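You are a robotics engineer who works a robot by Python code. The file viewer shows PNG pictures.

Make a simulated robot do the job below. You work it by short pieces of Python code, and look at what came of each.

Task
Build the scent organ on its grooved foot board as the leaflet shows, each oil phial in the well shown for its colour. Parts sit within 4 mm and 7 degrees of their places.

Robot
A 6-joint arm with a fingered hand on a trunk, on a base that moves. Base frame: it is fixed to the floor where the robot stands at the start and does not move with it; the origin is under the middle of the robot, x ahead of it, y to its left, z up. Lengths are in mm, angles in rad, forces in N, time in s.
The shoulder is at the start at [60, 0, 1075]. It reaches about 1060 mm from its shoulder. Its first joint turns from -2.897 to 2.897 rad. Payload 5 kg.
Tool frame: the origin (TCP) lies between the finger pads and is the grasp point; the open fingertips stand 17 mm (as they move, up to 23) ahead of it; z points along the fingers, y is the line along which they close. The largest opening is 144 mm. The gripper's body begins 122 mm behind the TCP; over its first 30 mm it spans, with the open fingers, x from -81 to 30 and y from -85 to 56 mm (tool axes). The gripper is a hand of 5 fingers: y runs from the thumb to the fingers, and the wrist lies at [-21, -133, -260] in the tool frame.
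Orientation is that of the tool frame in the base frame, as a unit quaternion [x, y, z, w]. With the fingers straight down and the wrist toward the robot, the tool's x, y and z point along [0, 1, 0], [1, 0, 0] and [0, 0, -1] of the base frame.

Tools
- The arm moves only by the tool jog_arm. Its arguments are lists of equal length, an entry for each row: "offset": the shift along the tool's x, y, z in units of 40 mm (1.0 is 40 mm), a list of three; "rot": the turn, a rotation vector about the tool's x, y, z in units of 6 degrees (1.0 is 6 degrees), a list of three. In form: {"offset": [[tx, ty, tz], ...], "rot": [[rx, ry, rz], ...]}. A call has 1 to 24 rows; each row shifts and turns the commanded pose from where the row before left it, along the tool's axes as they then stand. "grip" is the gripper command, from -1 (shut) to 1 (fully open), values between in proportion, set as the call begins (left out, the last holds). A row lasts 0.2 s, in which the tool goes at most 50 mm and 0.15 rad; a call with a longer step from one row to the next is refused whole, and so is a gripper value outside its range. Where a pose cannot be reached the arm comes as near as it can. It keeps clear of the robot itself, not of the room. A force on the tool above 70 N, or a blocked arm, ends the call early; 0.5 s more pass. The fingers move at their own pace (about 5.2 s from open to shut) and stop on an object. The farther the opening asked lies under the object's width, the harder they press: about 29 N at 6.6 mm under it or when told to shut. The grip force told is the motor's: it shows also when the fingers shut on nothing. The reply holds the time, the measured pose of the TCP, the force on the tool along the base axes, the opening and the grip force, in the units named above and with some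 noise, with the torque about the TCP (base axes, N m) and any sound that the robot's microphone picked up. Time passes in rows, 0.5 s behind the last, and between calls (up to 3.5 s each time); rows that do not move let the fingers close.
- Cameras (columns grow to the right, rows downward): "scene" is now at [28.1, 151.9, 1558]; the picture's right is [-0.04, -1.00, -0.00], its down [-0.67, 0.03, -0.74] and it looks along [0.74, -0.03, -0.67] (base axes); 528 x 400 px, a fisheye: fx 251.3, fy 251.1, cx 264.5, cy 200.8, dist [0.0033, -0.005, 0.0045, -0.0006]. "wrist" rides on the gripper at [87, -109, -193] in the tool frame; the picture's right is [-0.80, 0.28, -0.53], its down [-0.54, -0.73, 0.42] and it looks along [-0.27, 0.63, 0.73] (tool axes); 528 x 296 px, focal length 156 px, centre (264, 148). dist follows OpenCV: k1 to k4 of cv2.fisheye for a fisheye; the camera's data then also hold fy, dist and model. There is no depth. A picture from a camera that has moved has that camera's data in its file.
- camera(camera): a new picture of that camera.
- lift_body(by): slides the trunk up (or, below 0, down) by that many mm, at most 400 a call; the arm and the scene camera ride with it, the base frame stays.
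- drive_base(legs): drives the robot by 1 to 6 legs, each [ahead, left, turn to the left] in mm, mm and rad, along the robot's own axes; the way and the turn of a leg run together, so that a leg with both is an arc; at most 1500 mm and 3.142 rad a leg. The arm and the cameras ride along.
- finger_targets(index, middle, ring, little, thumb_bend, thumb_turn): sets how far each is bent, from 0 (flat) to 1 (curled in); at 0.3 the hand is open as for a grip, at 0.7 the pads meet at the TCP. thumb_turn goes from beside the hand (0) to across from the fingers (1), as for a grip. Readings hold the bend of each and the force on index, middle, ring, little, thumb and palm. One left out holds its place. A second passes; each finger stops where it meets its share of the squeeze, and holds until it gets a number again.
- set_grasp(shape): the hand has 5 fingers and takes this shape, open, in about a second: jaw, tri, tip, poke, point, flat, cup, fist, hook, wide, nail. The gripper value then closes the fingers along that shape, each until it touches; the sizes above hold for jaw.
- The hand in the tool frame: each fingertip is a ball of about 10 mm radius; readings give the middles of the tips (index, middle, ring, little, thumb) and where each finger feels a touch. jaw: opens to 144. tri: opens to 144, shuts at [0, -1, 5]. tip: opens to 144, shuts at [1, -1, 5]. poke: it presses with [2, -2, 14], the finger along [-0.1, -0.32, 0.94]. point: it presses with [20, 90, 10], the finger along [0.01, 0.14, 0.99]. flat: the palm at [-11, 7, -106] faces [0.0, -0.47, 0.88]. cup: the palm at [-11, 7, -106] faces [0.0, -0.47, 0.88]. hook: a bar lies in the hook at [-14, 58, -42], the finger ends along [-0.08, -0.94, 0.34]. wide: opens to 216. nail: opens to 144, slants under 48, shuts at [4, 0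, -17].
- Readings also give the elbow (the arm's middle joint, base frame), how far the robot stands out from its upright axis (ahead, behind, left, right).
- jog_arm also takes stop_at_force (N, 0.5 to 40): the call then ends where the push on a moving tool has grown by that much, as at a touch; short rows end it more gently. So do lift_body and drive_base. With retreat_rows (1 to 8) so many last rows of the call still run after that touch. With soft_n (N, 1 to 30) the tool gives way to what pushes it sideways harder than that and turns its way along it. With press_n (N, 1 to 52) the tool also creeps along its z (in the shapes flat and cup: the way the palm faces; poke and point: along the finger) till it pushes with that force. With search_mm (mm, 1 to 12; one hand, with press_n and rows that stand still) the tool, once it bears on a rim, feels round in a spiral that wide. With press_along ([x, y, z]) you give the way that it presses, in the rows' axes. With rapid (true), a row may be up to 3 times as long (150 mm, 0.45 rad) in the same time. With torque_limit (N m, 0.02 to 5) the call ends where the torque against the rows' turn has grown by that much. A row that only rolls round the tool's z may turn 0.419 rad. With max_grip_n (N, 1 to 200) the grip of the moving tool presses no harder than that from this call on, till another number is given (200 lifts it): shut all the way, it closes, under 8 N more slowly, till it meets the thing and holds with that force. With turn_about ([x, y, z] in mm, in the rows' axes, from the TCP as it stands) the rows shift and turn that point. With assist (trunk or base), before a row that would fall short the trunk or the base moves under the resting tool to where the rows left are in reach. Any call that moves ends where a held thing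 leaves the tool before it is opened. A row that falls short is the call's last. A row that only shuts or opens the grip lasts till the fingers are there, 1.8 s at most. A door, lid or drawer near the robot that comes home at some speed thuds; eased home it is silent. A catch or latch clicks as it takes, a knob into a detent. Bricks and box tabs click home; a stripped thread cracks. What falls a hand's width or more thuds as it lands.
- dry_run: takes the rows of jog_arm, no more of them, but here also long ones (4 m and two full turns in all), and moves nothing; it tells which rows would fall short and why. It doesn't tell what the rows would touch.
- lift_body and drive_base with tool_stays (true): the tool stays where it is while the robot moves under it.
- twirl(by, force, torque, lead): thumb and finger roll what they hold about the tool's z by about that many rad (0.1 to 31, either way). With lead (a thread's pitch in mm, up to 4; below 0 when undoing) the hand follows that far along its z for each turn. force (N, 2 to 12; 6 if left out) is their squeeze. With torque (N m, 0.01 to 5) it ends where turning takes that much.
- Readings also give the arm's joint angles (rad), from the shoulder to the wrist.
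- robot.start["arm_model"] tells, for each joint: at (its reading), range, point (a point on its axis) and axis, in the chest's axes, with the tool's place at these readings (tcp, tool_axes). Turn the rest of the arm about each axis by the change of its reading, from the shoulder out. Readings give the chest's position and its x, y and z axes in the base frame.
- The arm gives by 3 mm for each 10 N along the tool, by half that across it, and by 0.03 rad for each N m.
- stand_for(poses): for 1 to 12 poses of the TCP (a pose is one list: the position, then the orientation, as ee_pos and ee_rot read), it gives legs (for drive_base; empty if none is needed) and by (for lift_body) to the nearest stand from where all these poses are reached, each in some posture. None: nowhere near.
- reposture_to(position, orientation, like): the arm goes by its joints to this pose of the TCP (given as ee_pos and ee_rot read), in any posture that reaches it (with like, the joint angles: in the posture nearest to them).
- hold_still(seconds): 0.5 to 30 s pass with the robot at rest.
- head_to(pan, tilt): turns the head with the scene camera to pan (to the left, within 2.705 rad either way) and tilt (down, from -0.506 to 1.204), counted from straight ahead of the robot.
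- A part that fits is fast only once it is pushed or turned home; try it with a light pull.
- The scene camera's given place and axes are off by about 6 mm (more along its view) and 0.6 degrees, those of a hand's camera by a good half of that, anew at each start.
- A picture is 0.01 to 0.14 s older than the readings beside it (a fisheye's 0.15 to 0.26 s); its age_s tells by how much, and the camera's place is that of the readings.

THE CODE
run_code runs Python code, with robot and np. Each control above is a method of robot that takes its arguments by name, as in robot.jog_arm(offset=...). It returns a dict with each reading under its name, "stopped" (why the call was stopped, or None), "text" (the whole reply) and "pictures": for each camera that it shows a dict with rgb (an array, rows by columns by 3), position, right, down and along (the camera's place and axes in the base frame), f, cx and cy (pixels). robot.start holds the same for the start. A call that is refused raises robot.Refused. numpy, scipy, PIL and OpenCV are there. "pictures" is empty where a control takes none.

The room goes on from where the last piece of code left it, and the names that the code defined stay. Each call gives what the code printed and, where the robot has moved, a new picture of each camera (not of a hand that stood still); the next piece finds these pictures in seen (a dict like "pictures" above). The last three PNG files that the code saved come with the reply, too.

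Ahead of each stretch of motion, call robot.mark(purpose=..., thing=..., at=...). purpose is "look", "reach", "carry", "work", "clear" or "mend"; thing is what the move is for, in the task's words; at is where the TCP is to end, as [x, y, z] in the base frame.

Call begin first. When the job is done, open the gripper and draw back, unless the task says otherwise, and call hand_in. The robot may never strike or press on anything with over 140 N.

Request:
begin()

```text
The code runs in /workdir/runs/start0.
clock: 0.0
ee_pos: [448.3, -257.1, 1142.1]
ee_rot: [0.708, 0.707, 0.0, 0.0]
force: [-0.5, -0.6, -0.2]
wrist_torque: [0.02, 0.0, -0.03]
width: 143.8
grip_force: 0.1
shape: jaw
bend: [0.3, 0.3, 0.3, 0.3, 0.3, 0.97]
finger forces: [0.0, 0.1, 0.0, 0.0, 0.0, 0.1]
fingertips: [[9.0, 81.3, 4.8], [-16.0, 81.7, 6.2], [-39.3, 83.0, 0.6], [-61.2, 80.9, -26.6], [0.3, -83.4, 3.3]]
joint angles: [0.831, -0.206, 0.0, 1.934, 0.222, 1.192, -1.358]
elbow: [37.8, 25.1, 1428.2]
trunk travel left (down, up): [-484.0, 106.0]
robot x, y, heading: [1.3, -1.9, 0.0]
stands out: [556.0, 319.0, 319.0, 346.0]
chest position: [-0.3, -0.7, 1075.2]
chest axes: [[1.0, 0.0, -0.0003], [0.0, 1.0, 0.0002], [0.0003, -0.0002, 1.0]]
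head pan, tilt: [-0.042, 0.738]
at 0 s; pictures: scene, wrist
```

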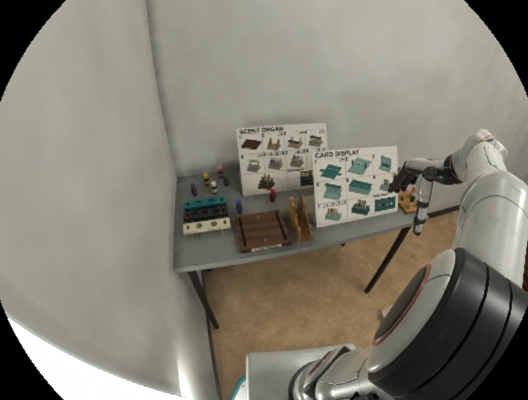

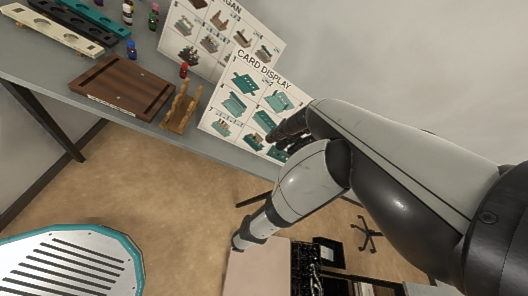

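```python
import numpy as np, cv2
from PIL import Image
s=robot.start
print(s.keys())
print(s['arm_model'])
for k,p in s['pictures'].items():
    print(k,{a:b for a,b in p.items() if a!='rgb'})
def save(name,rgb,box=None,z=4):
    im=Image.fromarray(rgb)
    if box: im=im.crop(box)
    im=im.resize((int(im.width*z),int(im.height*z)),Image.LANCZOS); im.save(name)
save('a.png',s['pictures']['scene']['rgb'],(165,110,425,280),5)
save('b.png',s['pictures']['wrist']['rgb'],(0,0,330,180),4)
```

```text
dict_keys(['stopped', 'text', 'clock', 'ee_pos', 'ee_rot', 'force', 'wrist_torque', 'width', 'grip_force', 'shape', 'bend', 'finger forces', 'fingertips', 'joint angles', 'elbow', 'trunk travel left (down, up)', 'robot x, y, heading', 'stands out', 'chest position', 'chest axes', 'head pan, tilt', 'pictures', 'arm_model'])
{'at': [0.8299, -0.20543, 0.0, 1.93435, 0.22218, 1.19258, -1.35717], 'range': [[-2.86234, 2.86234], [-1.46608, 2.05949], [0.0, 0.0], [0.03491, 2.56563], [-2.86234, 2.86234], [-2.86234, 2.86234], [-3.00197, 3.00197]], 'point': [[59.7, 0.1, -171.4], [59.7, 0.2, 0.3], [45.1, 16.2, 104.1], [36.8, 25.2, 354.5], [128.4, -75.0, 372.5], [314.4, -278.3, 328.7], [356.5, -278.4, 272.8]], 'axis': [[0.0003, -0.0002, -1.0], [0.7379, 0.6749, 0.0001], [0.0, 0.0, 0.0], [0.7379, 0.6749, 0.0001], [0.6665, -0.7287, -0.1572], [0.9769, 0.1834, 0.1099], [0.6019, -0.0003, -0.7986]], 'slides': [False, False, False, False, False, False, False], 'tcp': [447.7, -257.1, 68.5], 'tool_axes': [[0.0002, 1.0, -0.0003], [1.0, -0.0002, 0.0001], [0.0001, -0.0003, -1.0]]}
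scene {'position': array([  28.1,  151.9, 1558. ]), 'right': array([-4.220e-02, -9.991e-01, -1.000e-04]), 'down': array([-0.672 ,  0.0285, -0.74  ]), 'along': array([ 0.7393, -0.0311, -0.6726]), 'f': 251.3, 'cx': 264.5, 'cy': 200.8, 'fy': 251.1, 'dist': array([ 0.0033, -0.005 ,  0.0045, -0.0006]), 'model': 'fisheye', 'age_s': 0.26}
wrist {'position': array([ 339.2, -171.6, 1336.5]), 'right': array([ 0.2839, -0.7962,  0.5342]), 'down': array([-0.7264, -0.5423, -0.4222]), 'along': array([ 0.6258, -0.2681, -0.7324]), 'f': 156.1, 'cx': 264.0, 'cy': 148.0, 'age_s': 0.026}
at 0 s; pictures: a.png, b.png
```

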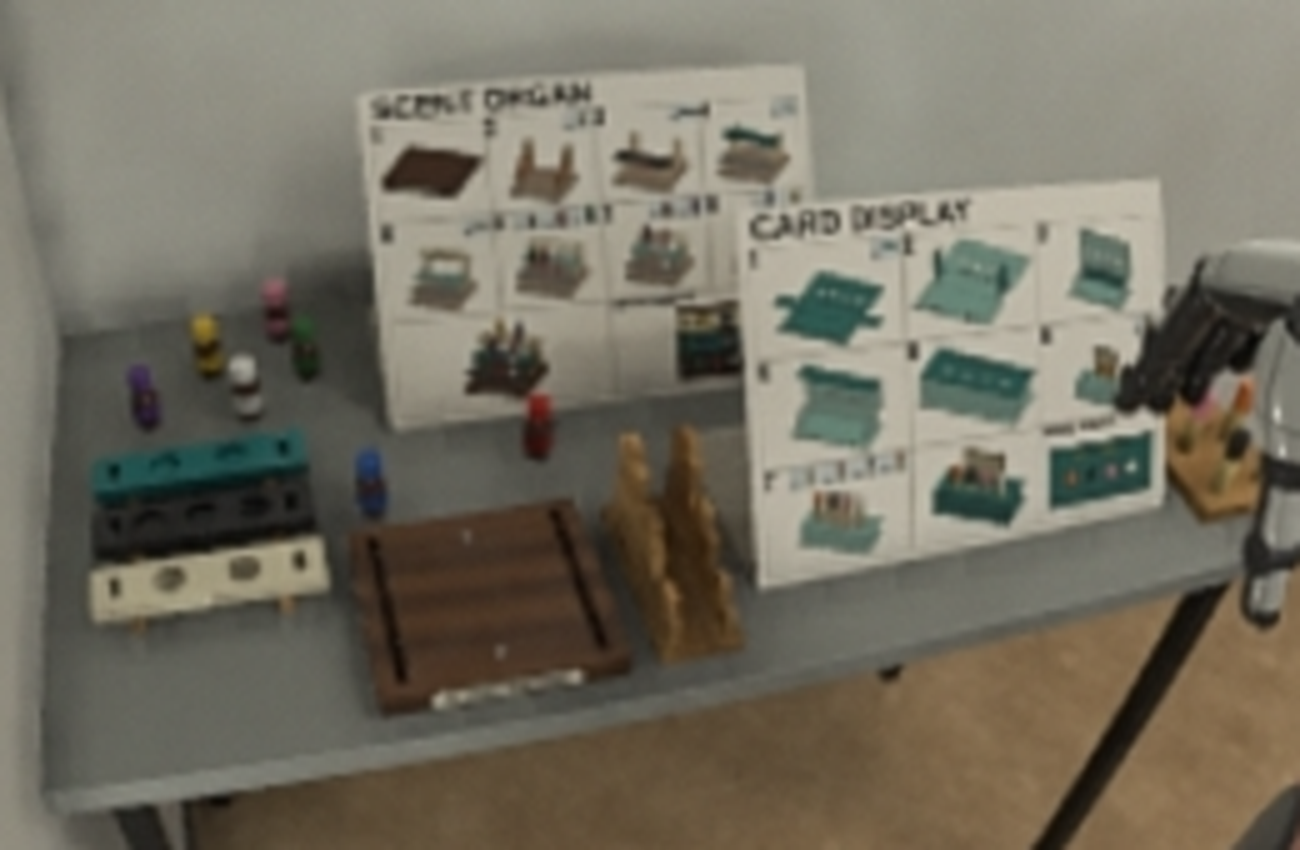

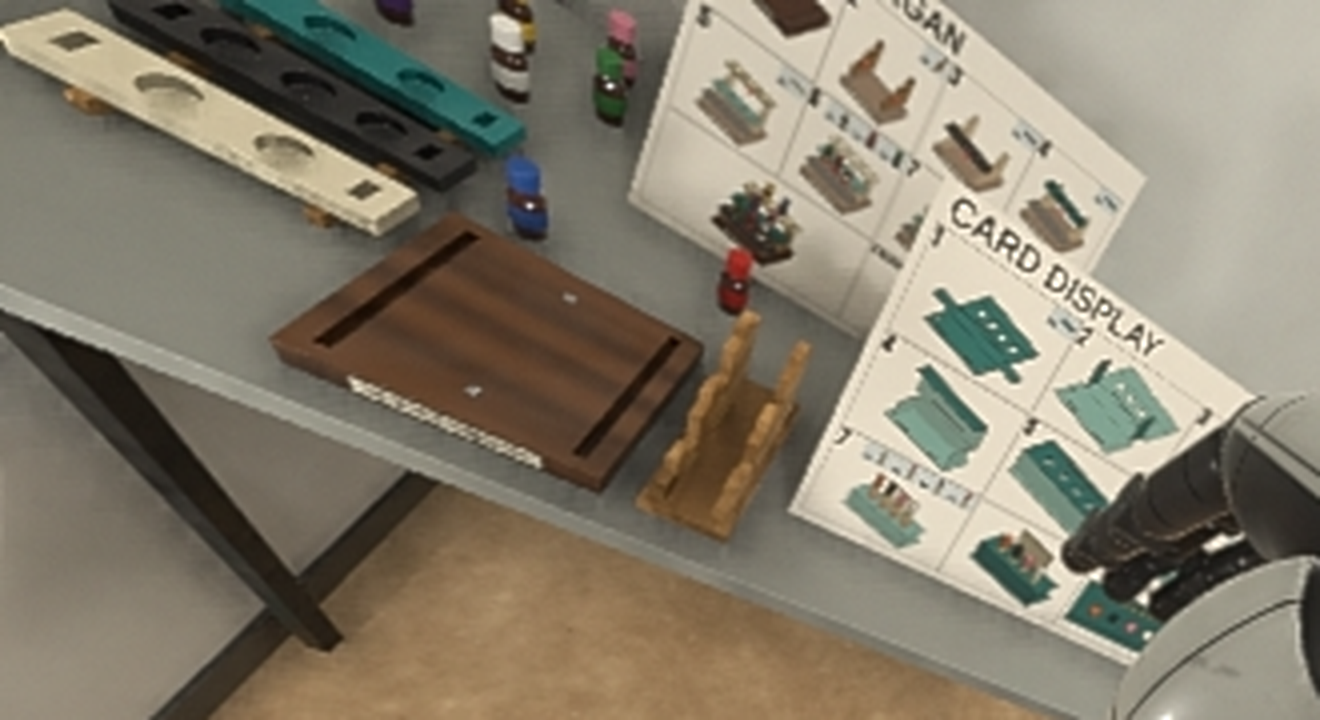

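```python
from scipy.spatial.transform import Rotation as Rot
from scipy.optimize import least_squares
def axes(p):
    M=np.array([p['right'],p['down'],p['along']],float).T
    u,_,vt=np.linalg.svd(M); return u@vt
def ray(p,uv):
    u,v=uv
    if p.get('model')=='fisheye':
        x=(u-p['cx'])/p['f']; y=(v-p['cy'])/p['fy']; td=np.hypot(x,y); t=td; k=p['dist']
        for _ in range(20): t=td/(1+k[0]*t**2+k[1]*t**4+k[2]*t**6+k[3]*t**8)
        d=np.array([np.sin(t)*x/max(td,1e-9),np.sin(t)*y/max(td,1e-9),np.cos(t)])
    else:
        d=np.array([(u-p['cx'])/p['f'],(v-p['cy'])/p['f'],1]); d/=np.linalg.norm(d)
    return np.array(p['position'],float),axes(p)@d
def proj(p,X):
    X=np.atleast_2d(X); c=(X-np.array(p['position']))@axes(p)
    if p.get('model')=='fisheye':
        r=np.hypot(c[:,0],c[:,1]); t=np.arctan2(r,c[:,2]); k=p['dist']
        td=t*(1+k[0]*t**2+k[1]*t**4+k[2]*t**6+k[3]*t**8); r=np.maximum(r,1e-9)
        return np.c_[p['cx']+p['f']*td*c[:,0]/r,p['cy']+p['fy']*td*c[:,1]/r]
    return np.c_[p['cx']+p['f']*c[:,0]/c[:,2],p['cy']+p['f']*c[:,1]/c[:,2]]
def onz(p,uv,z):
    o,d=ray(p,uv); return o+d*(z-o[2])/d[2]
def tri(obs):
    A=np.zeros((3,3)); b=np.zeros(3); R=[ray(p,uv) for p,uv in obs]
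    for o,d in R:
        M=np.eye(3)-np.outer(d,d); A+=M; b+=M@o
    X=np.linalg.solve(A,b)
    return X,[float(np.linalg.norm(np.cross(X-o,d))) for o,d in R]
def avg(cam,n=8):
    ps=[robot.camera(camera=cam)['pictures'][cam] for _ in range(n)]
    q=dict(ps[-1]); q['rgbf']=np.mean([p['rgb'].astype(float) for p in ps],0); q['rgb']=np.clip(q['rgbf']+.5,0,255).astype(np.uint8)
    for k in ['position','right','down','along']: q[k]=np.mean([p[k] for p in ps],0)
    return q
np.set_printoptions(precision=3,suppress=True)
S0=avg('scene'); W0=avg('wrist')
print(robot.camera(camera='scene')['text'])
print(S0['position'],W0['position'])
sc=lambda x,y:(165+x/5-.5,110+y/5-.5)
wc=lambda x,y:(x/4-.5,y/4-.5)
pairs={'boardFL':((381,700),(272,340)),'boardFR':((632,655),(603,477)),'boardBR':((574,499),(703,343)),'boardBL':((349,534),(455,213)),
'redtop':((540,398),(740,255)),'bluetop':((369,453),(520,163)),'pinktop':((274,283),(622,17)),'sideL':((630,436),(749,314)),'sideR':((685,428),(803,345)),
'leafBL':((393,430),(630,199)),'leafTR':((803,66),(1146,180)),'cardBL':((759,588),(790,512)),'cardTL':((738,202),(946,177)),'creamFR':((329,580),(378,224))}
for k,(a,b) in pairs.items():
    print(k,*tri([(S0,sc(*a)),(W0,wc(*b))]))
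save('a.png',S0['rgb'],(165,110,425,280),5)
save('b.png',W0['rgb'],(0,0,330,180),4)
```

```text
taken
[  28.1  151.9 1558. ] [ 339.2 -171.6 1336.5]
boardFL [566.75  214.267 837.54 ] [0.6207416887940844, 0.6207416887940004]
boardFR [608.802  29.611 827.634] [1.254099466535268, 1.2540994665352967]
boardBR [772.896  59.845 834.814] [3.308706955715174, 3.3087069557152677]
boardBL [735.063 244.107 838.903] [2.7062456271402926, 2.706245627140478]
redtop [854.484  83.208 876.386] [2.9365794058531223, 2.936579405853341]
bluetop [781.366 226.058 882.738] [1.5972175685327064, 1.5972175685327727]
pinktop [1033.551  328.021  881.635] [2.4341526610680377, 2.4341526610679263]
sideL [759.098  19.978 914.518] [2.8427169499524974, 2.8427169499526213]
sideR [767.197 -25.04  914.05 ] [2.710269227518648, 2.7102692275187374]
leafBL [888.568 212.926 817.457] [4.574832984767706, 4.574832984767718]
leafTR [1099.907 -182.786 1079.579] [7.054429787139372, 7.054429787139358]
cardBL [690.949 -86.751 803.141] [0.8994202281971937, 0.8994202281972213]
cardTL [ 831.082  -61.344 1081.424] [1.4421547666828662, 1.4421547666830883]
creamFR [686.413 257.851 837.72 ] [2.540051249760502, 2.540051249760649]
at 0 s; pictures: a.png, b.png
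```

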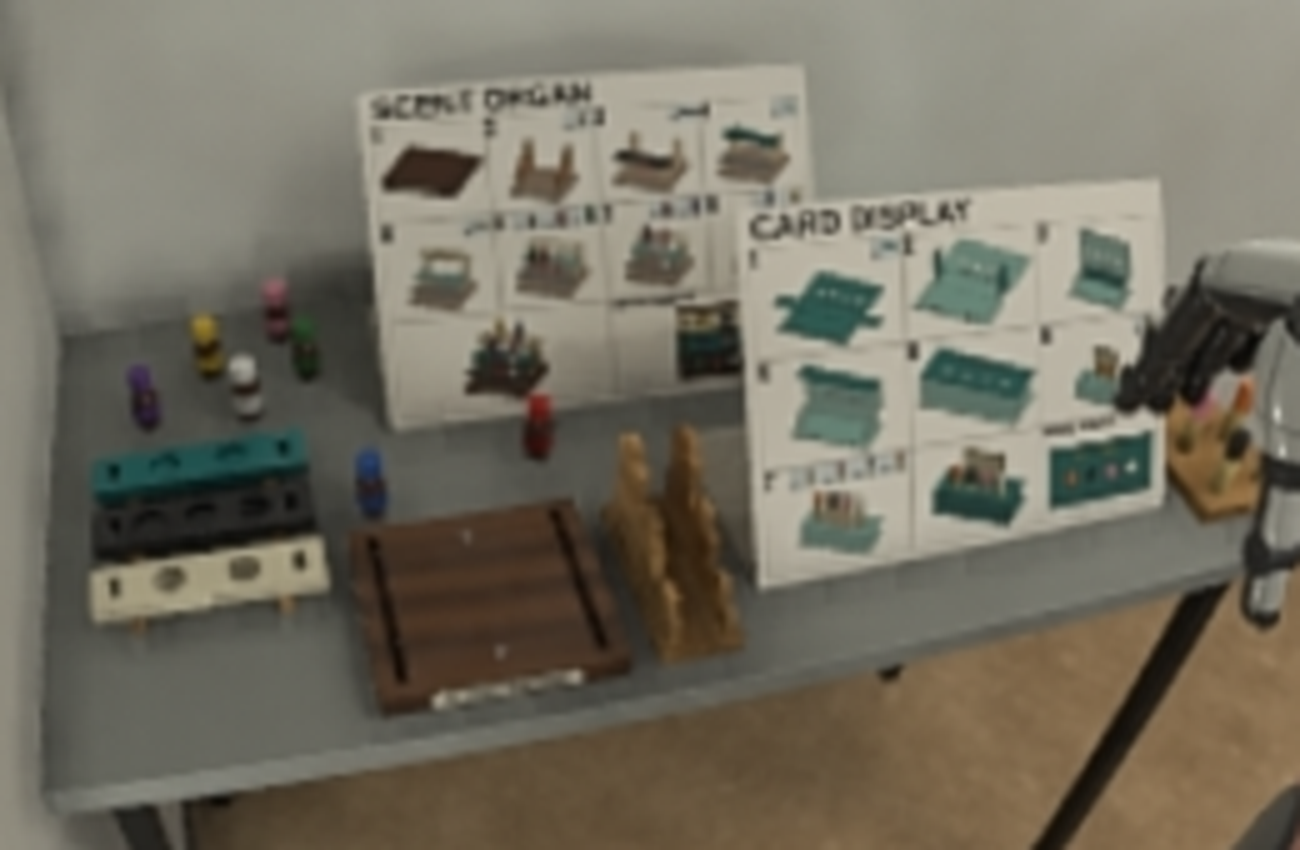

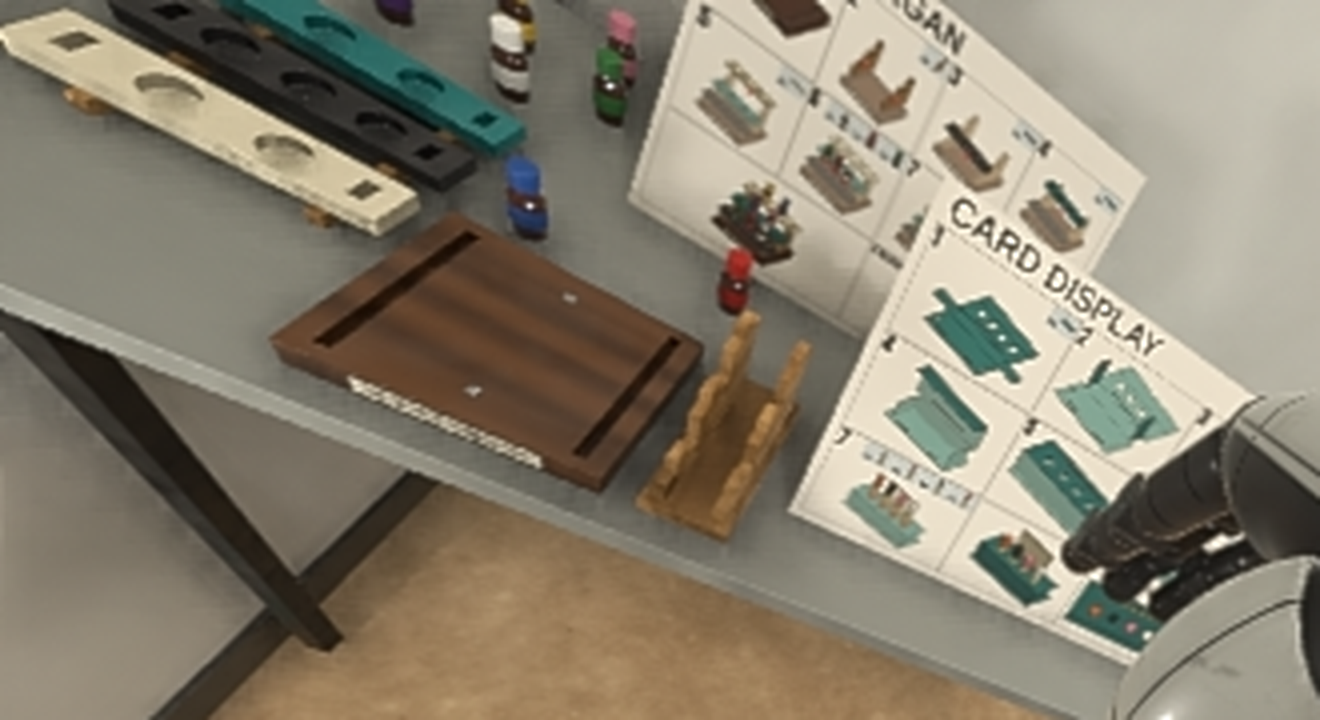

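```python
def rect(p,O,U,V,w,h,s=2.0):
    a,b=np.meshgrid((np.arange(int(w*s))+.5)/s,(np.arange(int(h*s))+.5)/s)
    X=np.array(O)+a.reshape(-1,1)*np.array(U)+b.reshape(-1,1)*np.array(V)
    uv=proj(p,X).astype(np.float32)
    c=(X-np.array(p['position']))@axes(p); uv[c[:,2]<=0]=-100
    return cv2.remap(p['rgb'],uv[:,0].reshape(a.shape),uv[:,1].reshape(a.shape),cv2.INTER_CUBIC)
def plan(p,z,x0,x1,y0,y1,s=1.5,g=100):
    im=rect(p,[x1,y1,z],[0,-1,0],[-1,0,0],y1-y0,x1-x0,s).copy()
    for x in np.arange(np.ceil(x0/g)*g,x1,g):
        r=int((x1-x)*s); im[r,::4]=(255,255,0); cv2.putText(im,str(int(x)),(2,r-2),0,.45,(255,255,0),1)
    for y in np.arange(np.ceil(y0/g)*g+ (g if y0%g==0 else 0),y1,g):
        c=int((y1-y)*s); im[::4,c]=(255,255,0); cv2.putText(im,str(int(y)),(c+2,12),0,.45,(255,255,0),1)
    return im
Image.fromarray(plan(S0,815,400,1250,-700,700,1.0)).save('a.png')
Image.fromarray(plan(S0,0,-100,1400,-900,900,.7,200)).save('b.png')
save('c.png',S0['rgb'],None,2.5)
```

```text
Traceback (most recent call last):
  File "code3", line 15, in <module>
    Image.fromarray(plan(S0,815,400,1250,-700,700,1.0)).save('a.png')
                    ~~~~^^^^^^^^^^^^^^^^^^^^^^^^^^^^^^
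  File "code3", line 11, in plan
    r=int((x1-x)*s); im[r,::4]=(255,255,0); cv2.putText(im,str(int(x)),(2,r-2),0,.45,(255,255,0),1)
                     ~~^^^^^^^
IndexError: index 850 is out of bounds for axis 0 with size 850
at 0 s; pictures: none, as the robot has not moved
```

```python
def plan(p,z,x0,x1,y0,y1,s=1.5,g=100):
    im=rect(p,[x1,y1,z],[0,-1,0],[-1,0,0],y1-y0,x1-x0,s).copy()
    for x in np.arange(np.ceil((x0+1)/g)*g,x1,g):
        r=int((x1-x)*s); im[r,::4]=(255,255,0); cv2.putText(im,str(int(x)),(2,r-2),0,.45,(255,255,0),1)
    for y in np.arange(np.ceil((y0+1)/g)*g,y1,g):
        c=int((y1-y)*s); im[::4,c]=(255,255,0); cv2.putText(im,str(int(y)),(c+2,12),0,.45,(255,255,0),1)
    return im
Image.fromarray(plan(S0,815,400,1250,-700,700,1.0)).save('a.png')
Image.fromarray(plan(S0,0,-100,1400,-900,900,.7,200)).save('b.png')
save('c.png',S0['rgb'],None,2.5)
```

```text
at 0 s; pictures: a.png, b.png, c.png
```

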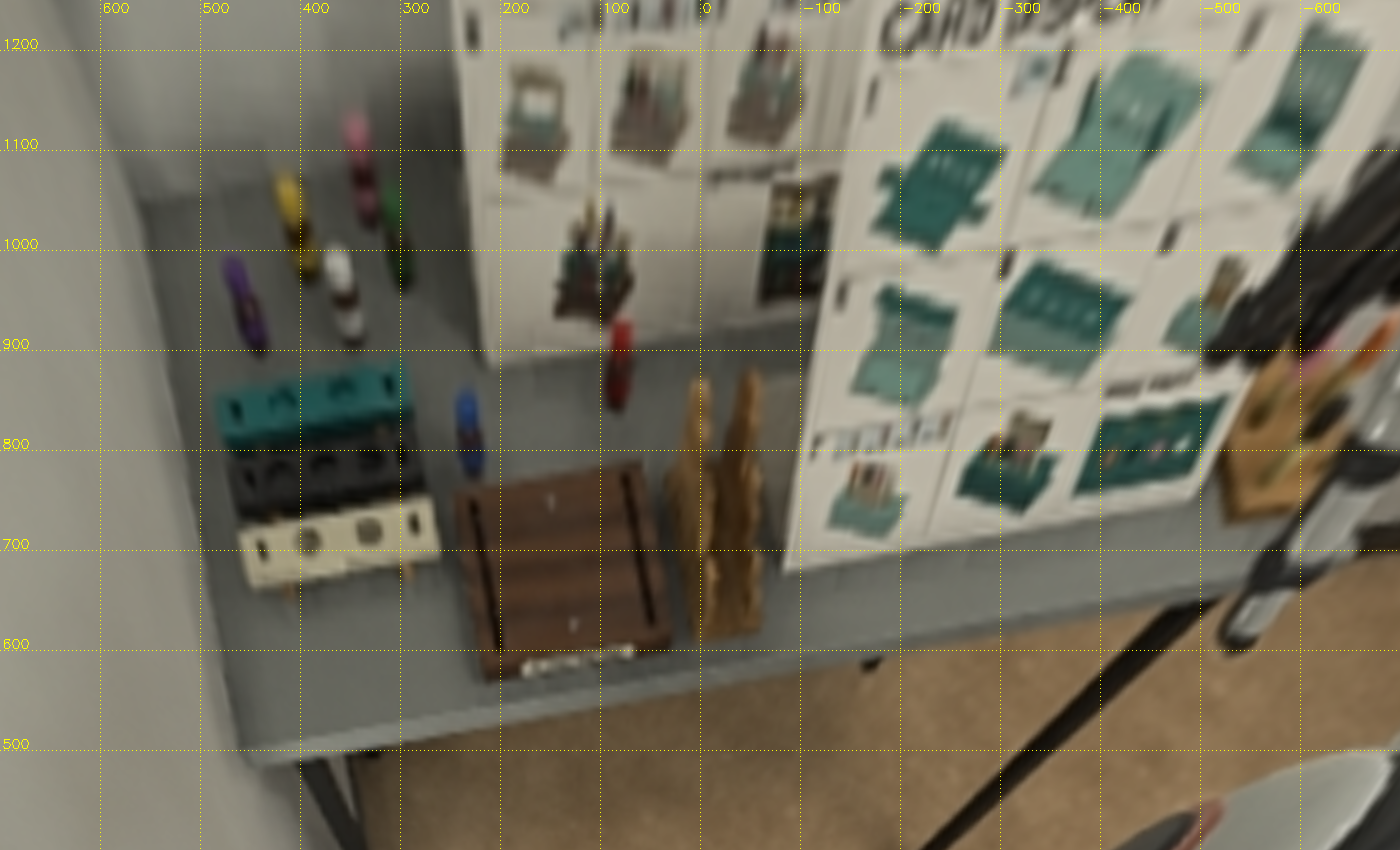

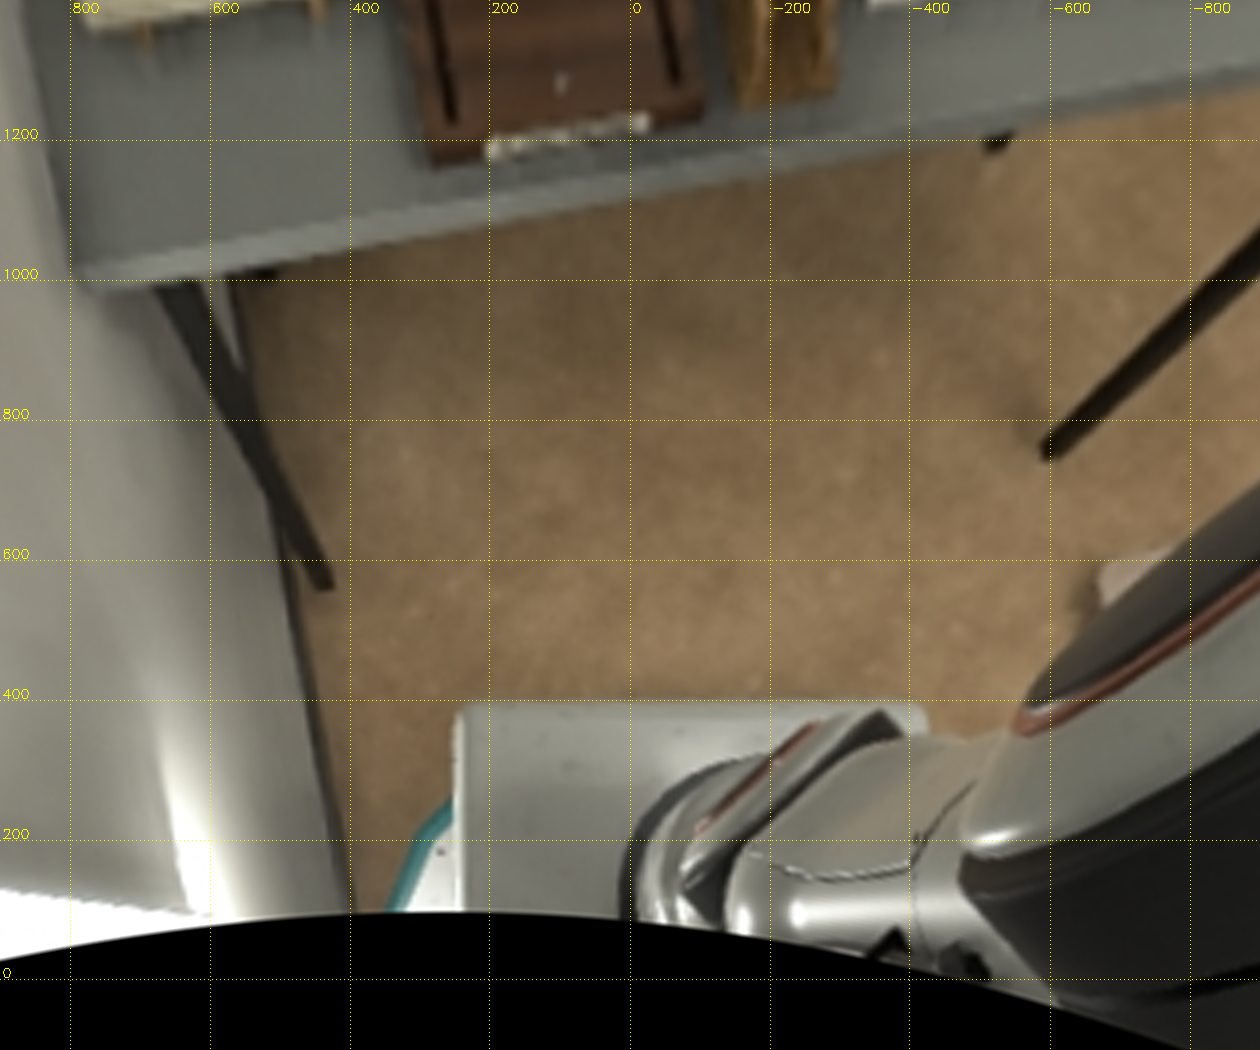

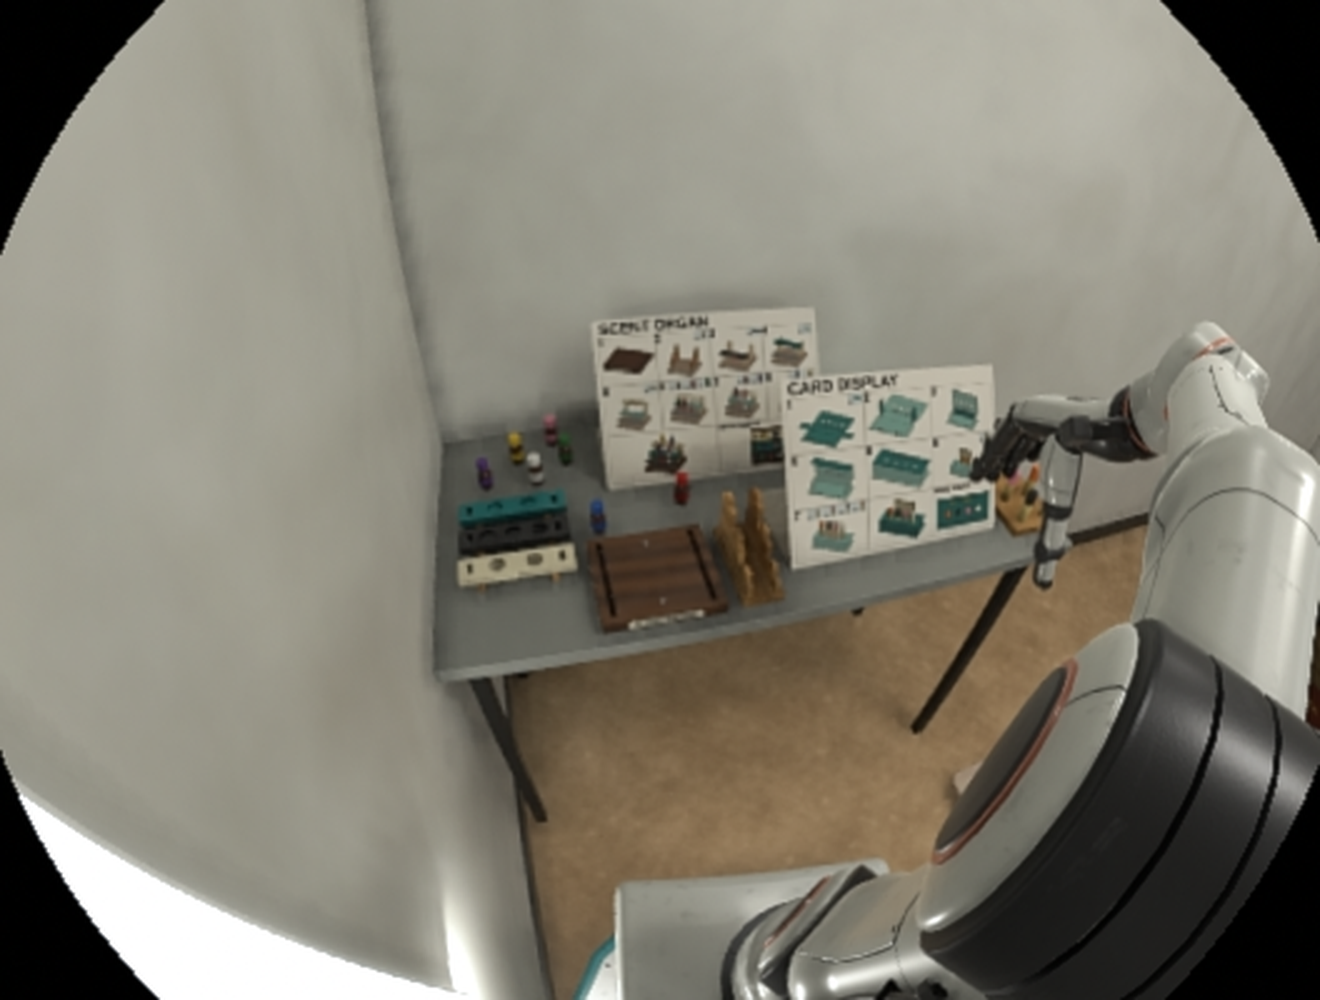

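```python
AM=s['arm_model']; q0=np.array(AM['at']); JP=np.array(AM['point'],float); JA=np.array(AM['axis'],float); JR=np.array(AM['range'])
for i in range(7):
    n=np.linalg.norm(JA[i]); 
    if n>0: JA[i]/=n
T0=np.array(AM['tcp']); R0=np.array(AM['tool_axes']).T
IDX=[0,1,3,4,5,6]
def fk(q):
    R=np.eye(3); t=np.zeros(3); pts=[]
    for i in range(7):
        pts.append(R@JP[i]+t)
        Ri=Rot.from_rotvec(JA[i]*(q[i]-q0[i])).as_matrix(); ti=JP[i]-Ri@JP[i]
        t=R@ti+t; R=R@Ri
    return R@T0+t,R@R0,np.array(pts)
def ik(P,R,chest,Rc,qi):
    Pc=Rc.T@(np.array(P)-chest); Rr=Rc.T@R
    def f(x):
        q=np.zeros(7); q[IDX]=x; p,r,_=fk(q)
        return np.r_[p-Pc,200*Rot.from_matrix(r@Rr.T).as_rotvec()]
    x0=np.clip(np.array(qi)[IDX],JR[IDX,0]+1e-4,JR[IDX,1]-1e-4)
    r=least_squares(f,x0,bounds=(JR[IDX,0],JR[IDX,1]),max_nfev=60)
    q=np.zeros(7); q[IDX]=r.x
    return q,np.linalg.norm(r.fun),fk(q)[2]@Rc.T+chest
TH=np.radians(10.3)
RT=Rot.from_euler('z',TH).as_matrix()
B=lambda p: RT@np.array(p,float)
Tt=lambda p: RT.T@np.array(p,float)
RD=np.array([[0,1,0],[1,0,0],[0,0,-1.]]).T
def ori(yaw=0,tilt=0,roll=0):
    # yaw about vertical from table depth axis (deg); tilt>0: wrist goes down/back (fingers point ahead)
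    return RT@Rot.from_euler('z',yaw,degrees=True).as_matrix()@RD@Rot.from_euler('x',-tilt,degrees=True).as_matrix()@Rot.from_euler('y',roll,degrees=True).as_matrix()
print(Tt(ori(0,20)[:,2]),Tt(ori(-90,0)[:,1]))
poses={'sideR':([720,-162,880],ori(-90,15)),'sideR_up':([720,-162,1000],ori(-90,0)),'sideL':([720,-116,880],ori(-90)),'grL':([720,90,885],ori(-90)),'grR':([720,-61,885],ori(-90)),
'cream':([740,220,835],ori()),'teal':([870,220,835],ori()),'sh1':([630,14,870],ori()),'sh1up':([630,14,960],ori()),'sh3':([740,14,920],ori()),'pink':([1075,138,870],ori(0,25)),'pinkup':([1050,138,1000],ori(0,25)),'yellow':([1030,210,870],ori(0,0)),'purple':([969,271,870],ori()),'red':([855,-70,870],ori(0,20))}
for cu,cv,cz in [(100,0,1075),(160,-20,1075),(200,-40,1075),(160,-20,975)]:
    print(cu,cv,cz)
    for k,(p,R) in poses.items():
        q,e,pts=ik(B(p),R,B([cu,cv,cz]),RT,q0)
        print('  ',k,q.round(2),round(e,1),'elbow',Tt(pts[3]).round(),'wr',Tt(pts[5]).round(),Tt(pts[6]).round())
```

```text
[ 0.342 -0.    -0.94 ] [ 0. -1.  0.]
100 0 1075
   sideR [-0.06  0.55  0.    1.79  2.5  -1.38 -0.5 ] 0.0 elbow [ 379.   14. 1355.] wr [ 699.   34. 1097.] [ 699.  -21. 1054.]
   sideR_up [ 0.05  0.33  0.    1.68 -1.11  1.42  1.4 ] 0.0 elbow [ 311.   -8. 1397.] wr [ 699.  -29. 1260.] [ 699.  -71. 1204.]
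   sideL [-0.03  0.48  0.    1.78 -1.11  1.24  1.71] 0.0 elbow [ 357.    7. 1371.] wr [ 699.   17. 1140.] [ 699.  -25. 1084.]
   grL [-0.39  0.58  0.    1.61 -1.07  1.54  1.79] 0.0 elbow [ 368.   87. 1350.] wr [ 699.  223. 1145.] [ 699.  181. 1089.]
   grR [-0.13  0.48  0.    1.76 -1.09  1.32  1.73] 0.0 elbow [ 357.   27. 1370.] wr [ 699.   72. 1145.] [ 699.   30. 1089.]
   cream [-0.42  0.45  0.    1.97  2.09 -0.32 -1.61] 0.0 elbow [ 332.   77. 1377.] wr [ 607.  199. 1095.] [ 649.  199. 1039.]
   teal [-0.33  0.72  0.    1.51 -0.71  0.4   0.74] 0.0 elbow [ 408.   85. 1316.] wr [ 737.  199. 1095.] [ 779.  199. 1039.]
   sh1 [ 0.02  0.04  0.    2.44  0.5   0.03 -0.54] 0.0 elbow [ 211.   -1. 1427.] wr [ 497.   -7. 1130.] [ 539.   -7. 1074.]
   sh1up [ 0.02 -0.16  0.    2.36 -0.04  0.34 -0.15] 0.0 elbow [ 142.    1. 1431.] wr [ 497.   -7. 1220.] [ 539.   -7. 1164.]
   sh3 [ 0.02  0.2   0.    2.07 -0.02  0.26 -0.12] 0.0 elbow [ 268.   -2. 1414.] wr [ 607.   -7. 1180.] [ 649.   -7. 1124.]
   pink [-0.17  1.02  0.    1.09  1.33 -0.18 -1.16] 0.0 elbow [ 477.   54. 1226.] wr [ 844.  117. 1049.] [ 906.  117. 1017.]
   pinkup [-0.17  0.78  0.    1.19  2.21 -0.21 -2.03] 0.0 elbow [ 431.   48. 1300.] wr [ 819.  117. 1180.] [ 881.  117. 1147.]
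   yellow [-0.25  1.26  0.    0.44 -0.46  0.96  0.09] 0.0 elbow [ 498.   87. 1145.] wr [ 897.  189. 1130.] [ 939.  189. 1074.]
   purple [-0.35  1.01  0.    0.9  -0.55  0.75  0.38] 0.0 elbow [ 460.  111. 1230.] wr [ 836.  250. 1130.] [ 878.  250. 1074.]
   red [ 0.19  0.5   0.    1.97  2.57  0.41 -2.9 ] 0.0 elbow [ 361.  -38. 1366.] wr [ 641.  -91. 1069.] [ 699.  -91. 1031.]
160 -20 1075
   sideR [-0.11  0.43  0.    2.   -1.41  1.36  1.96] 0.0 elbow [ 401.    1. 1380.] wr [ 699.   34. 1097.] [ 699.  -21. 1054.]
   sideR_up [ 0.02  0.17  0.    1.89 -1.11  1.39  1.47] 0.0 elbow [ 318.  -22. 1417.] wr [ 699.  -29. 1260.] [ 699.  -71. 1204.]
   sideL [-0.08  0.34  0.    1.99 -1.11  1.21  1.81] 0.0 elbow [ 376.   -8. 1395.] wr [ 699.   17. 1140.] [ 699.  -25. 1084.]
   grL [-0.47  0.47  0.    1.79 -1.04  1.51  1.89] 0.0 elbow [ 393.   68. 1374.] wr [ 699.  223. 1145.] [ 699.  181. 1089.]
   grR [-0.19  0.35  0.    1.96 -1.09  1.29  1.83] 0.0 elbow [ 376.   10. 1394.] wr [ 699.   72. 1145.] [ 699.   30. 1089.]
   cream [-0.51  0.36  0.    2.12  1.93 -0.36 -1.34] 0.0 elbow [ 359.   59. 1393.] wr [ 607.  199. 1095.] [ 649.  199. 1039.]
   teal [-0.4   0.6   0.    1.71 -0.93  0.37  1.04] 0.0 elbow [ 434.   71. 1344.] wr [ 737.  199. 1095.] [ 779.  199. 1039.]
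   sh1 [-0.04 -0.1   0.    2.57 -0.4   0.08  0.39] 8.3 elbow [ 223.  -20. 1431.] wr [ 510.   -7. 1136.] [ 550.   -7. 1078.]
   sh1up [-0.04 -0.34  0.    2.52 -0.18  0.37  0.02] 0.0 elbow [ 137.  -23. 1421.] wr [ 497.   -7. 1220.] [ 539.   -7. 1164.]
   sh3 [-0.03  0.05  0.    2.26 -0.16  0.22  0.07] 0.0 elbow [ 276.  -18. 1427.] wr [ 607.   -7. 1180.] [ 649.   -7. 1124.]
   pink [-0.22  0.86  0.    1.38  0.91 -0.3  -0.64] 0.0 elbow [ 507.   43. 1275.] wr [ 844.  117. 1049.] [ 906.  117. 1017.]
   pinkup [-0.22  0.62  0.    1.46  1.63 -0.23 -1.41] 0.0 elbow [ 450.   33. 1342.] wr [ 819.  117. 1180.] [ 881.  117. 1147.]
   yellow [-0.3   0.96  0.    0.99 -0.5   0.69  0.33] 0.0 elbow [ 518.   72. 1245.] wr [ 897.  189. 1130.] [ 939.  189. 1074.]
   purple [-0.41  0.84  0.    1.2  -0.64  0.63  0.59] 0.0 elbow [ 485.   96. 1282.] wr [ 836.  250. 1130.] [ 878.  250. 1074.]
   red [ 0.17  0.38  0.    2.17  2.63  0.49 -3.  ] 2.1 elbow [ 385.  -49. 1389.] wr [ 642.  -94. 1070.] [ 700.  -94. 1032.]
200 -40 1075
   sideR [-0.17  0.35  0.    2.12 -1.4   1.37  2.02] 0.0 elbow [ 417.  -13. 1394.] wr [ 699.   34. 1097.] [ 699.  -21. 1054.]
   sideR_up [-0.03  0.06  0.    2.02 -1.11  1.4   1.51] 0.0 elbow [ 321.  -38. 1426.] wr [ 699.  -29. 1260.] [ 699.  -71. 1204.]
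   sideL [-0.13  0.26  0.    2.11 -1.1   1.2   1.87] 0.0 elbow [ 387.  -23. 1407.] wr [ 699.   17. 1140.] [ 699.  -25. 1084.]
   grL [-0.54  0.41  0.    1.88 -1.01  1.52  1.95] 0.0 elbow [ 411.   51. 1384.] wr [ 699.  223. 1145.] [ 699.  181. 1089.]
   grR [-0.25  0.27  0.    2.07 -1.07  1.29  1.89] 0.0 elbow [ 389.   -7. 1405.] wr [ 699.   72. 1145.] [ 699.   30. 1089.]
   cream [-0.6   0.31  0.    2.19  1.91 -0.41 -1.21] 0.0 elbow [ 378.   42. 1401.] wr [ 607.  199. 1095.] [ 649.  199. 1039.]
   teal [-0.46  0.54  0.    1.82 -1.07  0.38  1.23] 0.0 elbow [ 453.   57. 1358.] wr [ 737.  199. 1095.] [ 779.  199. 1039.]
   sh1 [-0.14 -0.15  0.    2.57 -0.45  0.25  0.42] 29.4 elbow [ 247.  -41. 1431.] wr [ 545.   -1. 1149.] [ 580.   -2. 1088.]
   sh1up [-0.14 -0.44  0.    2.57 -0.32  0.49  0.17] 9.8 elbow [ 147.  -55. 1412.] wr [ 512.   -5. 1228.] [ 552.   -6. 1171.]
   sh3 [-0.09 -0.05  0.    2.37 -0.36  0.22  0.32] 0.0 elbow [ 281.  -38. 1430.] wr [ 607.   -7. 1180.] [ 649.   -7. 1124.]
   pink [-0.26  0.78  0.    1.53  0.87 -0.38 -0.52] 0.0 elbow [ 527.   32. 1299.] wr [ 844.  117. 1049.] [ 906.  117. 1017.]
   pinkup [-0.27  0.53  0.    1.6   1.45 -0.28 -1.17] 0.0 elbow [ 463.   17. 1362.] wr [ 819.  117. 1179.] [ 881.  117. 1147.]
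   yellow [-0.34  0.85  0.    1.18 -0.57  0.61  0.48] 0.0 elbow [ 535.   59. 1278.] wr [ 897.  189. 1130.] [ 939.  189. 1074.]
   purple [-0.47  0.76  0.    1.35 -0.73  0.6   0.74] 0.0 elbow [ 502.   82. 1305.] wr [ 836.  250. 1130.] [ 878.  250. 1074.]
   red [ 0.16  0.3   0.    2.29  2.63  0.51 -3.  ] 7.4 elbow [ 399.  -62. 1402.] wr [ 645. -102. 1073.] [ 703. -100. 1034.]
160 -20 975
   sideR [-0.11  0.26  0.    1.95 -1.4   1.51  1.7 ] 0.0 elbow [ 347.   -5. 1307.] wr [ 699.   34. 1097.] [ 699.  -21. 1054.]
   sideR_up [ 0.02  0.09  0.    1.73 -1.15  1.63  1.22] 0.0 elbow [ 291.  -21. 1324.] wr [ 699.  -29. 1260.] [ 699.  -71. 1204.]
   sideL [-0.08  0.2   0.    1.91 -1.1   1.42  1.56] 0.0 elbow [ 326.  -11. 1315.] wr [ 699.   17. 1140.] [ 699.  -25. 1084.]
   grL [-0.47  0.34  0.    1.7  -1.11  1.75  1.68] 0.0 elbow [ 357.   50. 1296.] wr [ 699.  223. 1145.] [ 699.  181. 1089.]
   grR [-0.19  0.21  0.    1.88 -1.11  1.51  1.59] 0.0 elbow [ 329.    1. 1313.] wr [ 699.   72. 1145.] [ 699.   30. 1089.]
   cream [-0.51  0.17  0.    2.07 -0.9   0.51  1.01] 0.0 elbow [ 304.   28. 1318.] wr [ 607.  199. 1095.] [ 649.  199. 1039.]
   teal [-0.4   0.46  0.    1.66 -0.68  0.55  0.67] 0.0 elbow [ 395.   55. 1276.] wr [ 737.  199. 1095.] [ 779.  199. 1039.]
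   sh1 [-0.04 -0.36  0.    2.51 -0.18  0.41  0.01] 0.0 elbow [ 131.  -24. 1320.] wr [ 497.   -7. 1130.] [ 539.   -7. 1074.]
   sh1up [-0.04 -0.47  0.    2.35 -0.23  0.71 -0.11] 0.0 elbow [  94.  -25. 1308.] wr [ 497.   -7. 1220.] [ 539.   -7. 1164.]
   sh3 [-0.03 -0.1   0.    2.14 -0.18  0.53 -0.07] 0.0 elbow [ 223.  -20. 1331.] wr [ 607.   -7. 1180.] [ 649.   -7. 1124.]
   pink [-0.22  0.72  0.    1.36  1.56 -0.22 -1.35] 0.0 elbow [ 476.   36. 1216.] wr [ 844.  117. 1050.] [ 906.  117. 1017.]
   pinkup [-0.22  0.53  0.    1.34 -0.86  0.33  0.78] 0.0 elbow [ 425.   27. 1262.] wr [ 819.  117. 1179.] [ 881.  117. 1147.]
   yellow [-0.3   0.88  0.    0.88 -0.49  0.9   0.19] 0.0 elbow [ 505.   68. 1169.] wr [ 897.  189. 1130.] [ 939.  189. 1074.]
   purple [-0.41  0.74  0.    1.12 -0.59  0.83  0.41] 0.0 elbow [ 465.   88. 1209.] wr [ 836.  250. 1130.] [ 878.  250. 1074.]
   red [ 0.17  0.17  0.    2.14  2.35  0.25 -2.58] 0.0 elbow [ 317.  -36. 1317.] wr [ 641.  -91. 1069.] [ 699.  -91. 1031.]
at 0 s; pictures: none, as the robot has not moved
```

```python
robot.mark(purpose="reach",thing="stepped side of the scent organ",at=B([700,-110,1000]).round().tolist())
r=robot.drive_base(legs=[[152,-16,float(TH)]]); print(r['text'])
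S1=avg('scene',6); W1=avg('wrist',4); r1=r
r=robot.lift_body(by=-125); print(r['stopped'])
r=robot.set_grasp(shape='tri'); print(r['text'])
S2=avg('scene',10); W2=avg('wrist',6); r2=r
print(Tt(r['ee_pos']),Tt(S2['position']))
save('a.png',S2['rgb'],(150,70,480,310),4)
save('b.png',W2['rgb'],None,2.5)
```

```text
clock: 1.7
ee_pos: [642.7, -173.1, 1141.7]
ee_rot: [0.639, 0.769, -0.001, -0.001]
force: [-0.2, -0.3, -0.4]
wrist_torque: [-0.01, -0.02, -0.04]
width: 143.8
grip_force: 0.0
shape: jaw
bend: [0.3, 0.3, 0.3, 0.3, 0.3, 0.97]
finger forces: [0.0, 0.0, 0.0, 0.1, 0.0, 0.1]
fingertips: [[9.0, 81.3, 4.8], [-16.0, 81.7, 6.2], [-39.3, 83.0, 0.6], [-60.8, 79.4, -26.8], [0.3, -83.4, 3.3]]
joint angles: [0.829, -0.204, 0.0, 1.934, 0.222, 1.192, -1.356]
elbow: [185.8, 32.4, 1425.3]
trunk travel left (down, up): [-484.0, 106.0]
robot x, y, heading: [153.9, -1.9, 0.181]
stands out: [557.0, 319.0, 319.0, 346.0]
chest position: [155.4, -1.7, 1074.8]
chest axes: [[0.9834, 0.1813, -0.0004], [-0.1813, 0.9834, 0.0002], [0.0004, -0.0001, 1.0]]
head pan, tilt: [-0.042, 0.738]
None
clock: 4.7
ee_pos: [642.9, -172.6, 1017.6]
ee_rot: [0.639, 0.769, 0.0, -0.001]
force: [-0.3, 0.4, -0.1]
wrist_torque: [-0.03, -0.01, 0.0]
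width: 143.3
grip_force: 0.0
shape: tri
bend: [0.3, 0.3, 0.93, 0.93, 0.31, 0.97]
finger forces: [0.0, 0.1, 0.0, 0.0, 0.0, 0.1]
fingertips: [[13.2, 81.3, 4.3], [-12.8, 82.0, 7.0], [-37.3, -10.3, -74.7], [-52.2, -12.5, -81.4], [0.3, -83.4, 3.3]]
joint angles: [0.829, -0.204, 0.0, 1.932, 0.22, 1.192, -1.354]
elbow: [186.9, 31.2, 1302.8]
trunk travel left (down, up): [-359.0, 231.0]
robot x, y, heading: [153.9, -2.0, 0.181]
stands out: [557.0, 319.0, 319.0, 346.0]
chest position: [155.8, -1.4, 949.9]
chest axes: [[0.9835, 0.181, -0.0002], [-0.181, 0.9835, 0.0002], [0.0003, -0.0001, 1.0]]
head pan, tilt: [-0.042, 0.738]
[ 601.678 -284.771 1017.6  ] [ 180.333  122.632 1432.5  ]
at 5 s; pictures: scene, wrist, a.png, b.png
```

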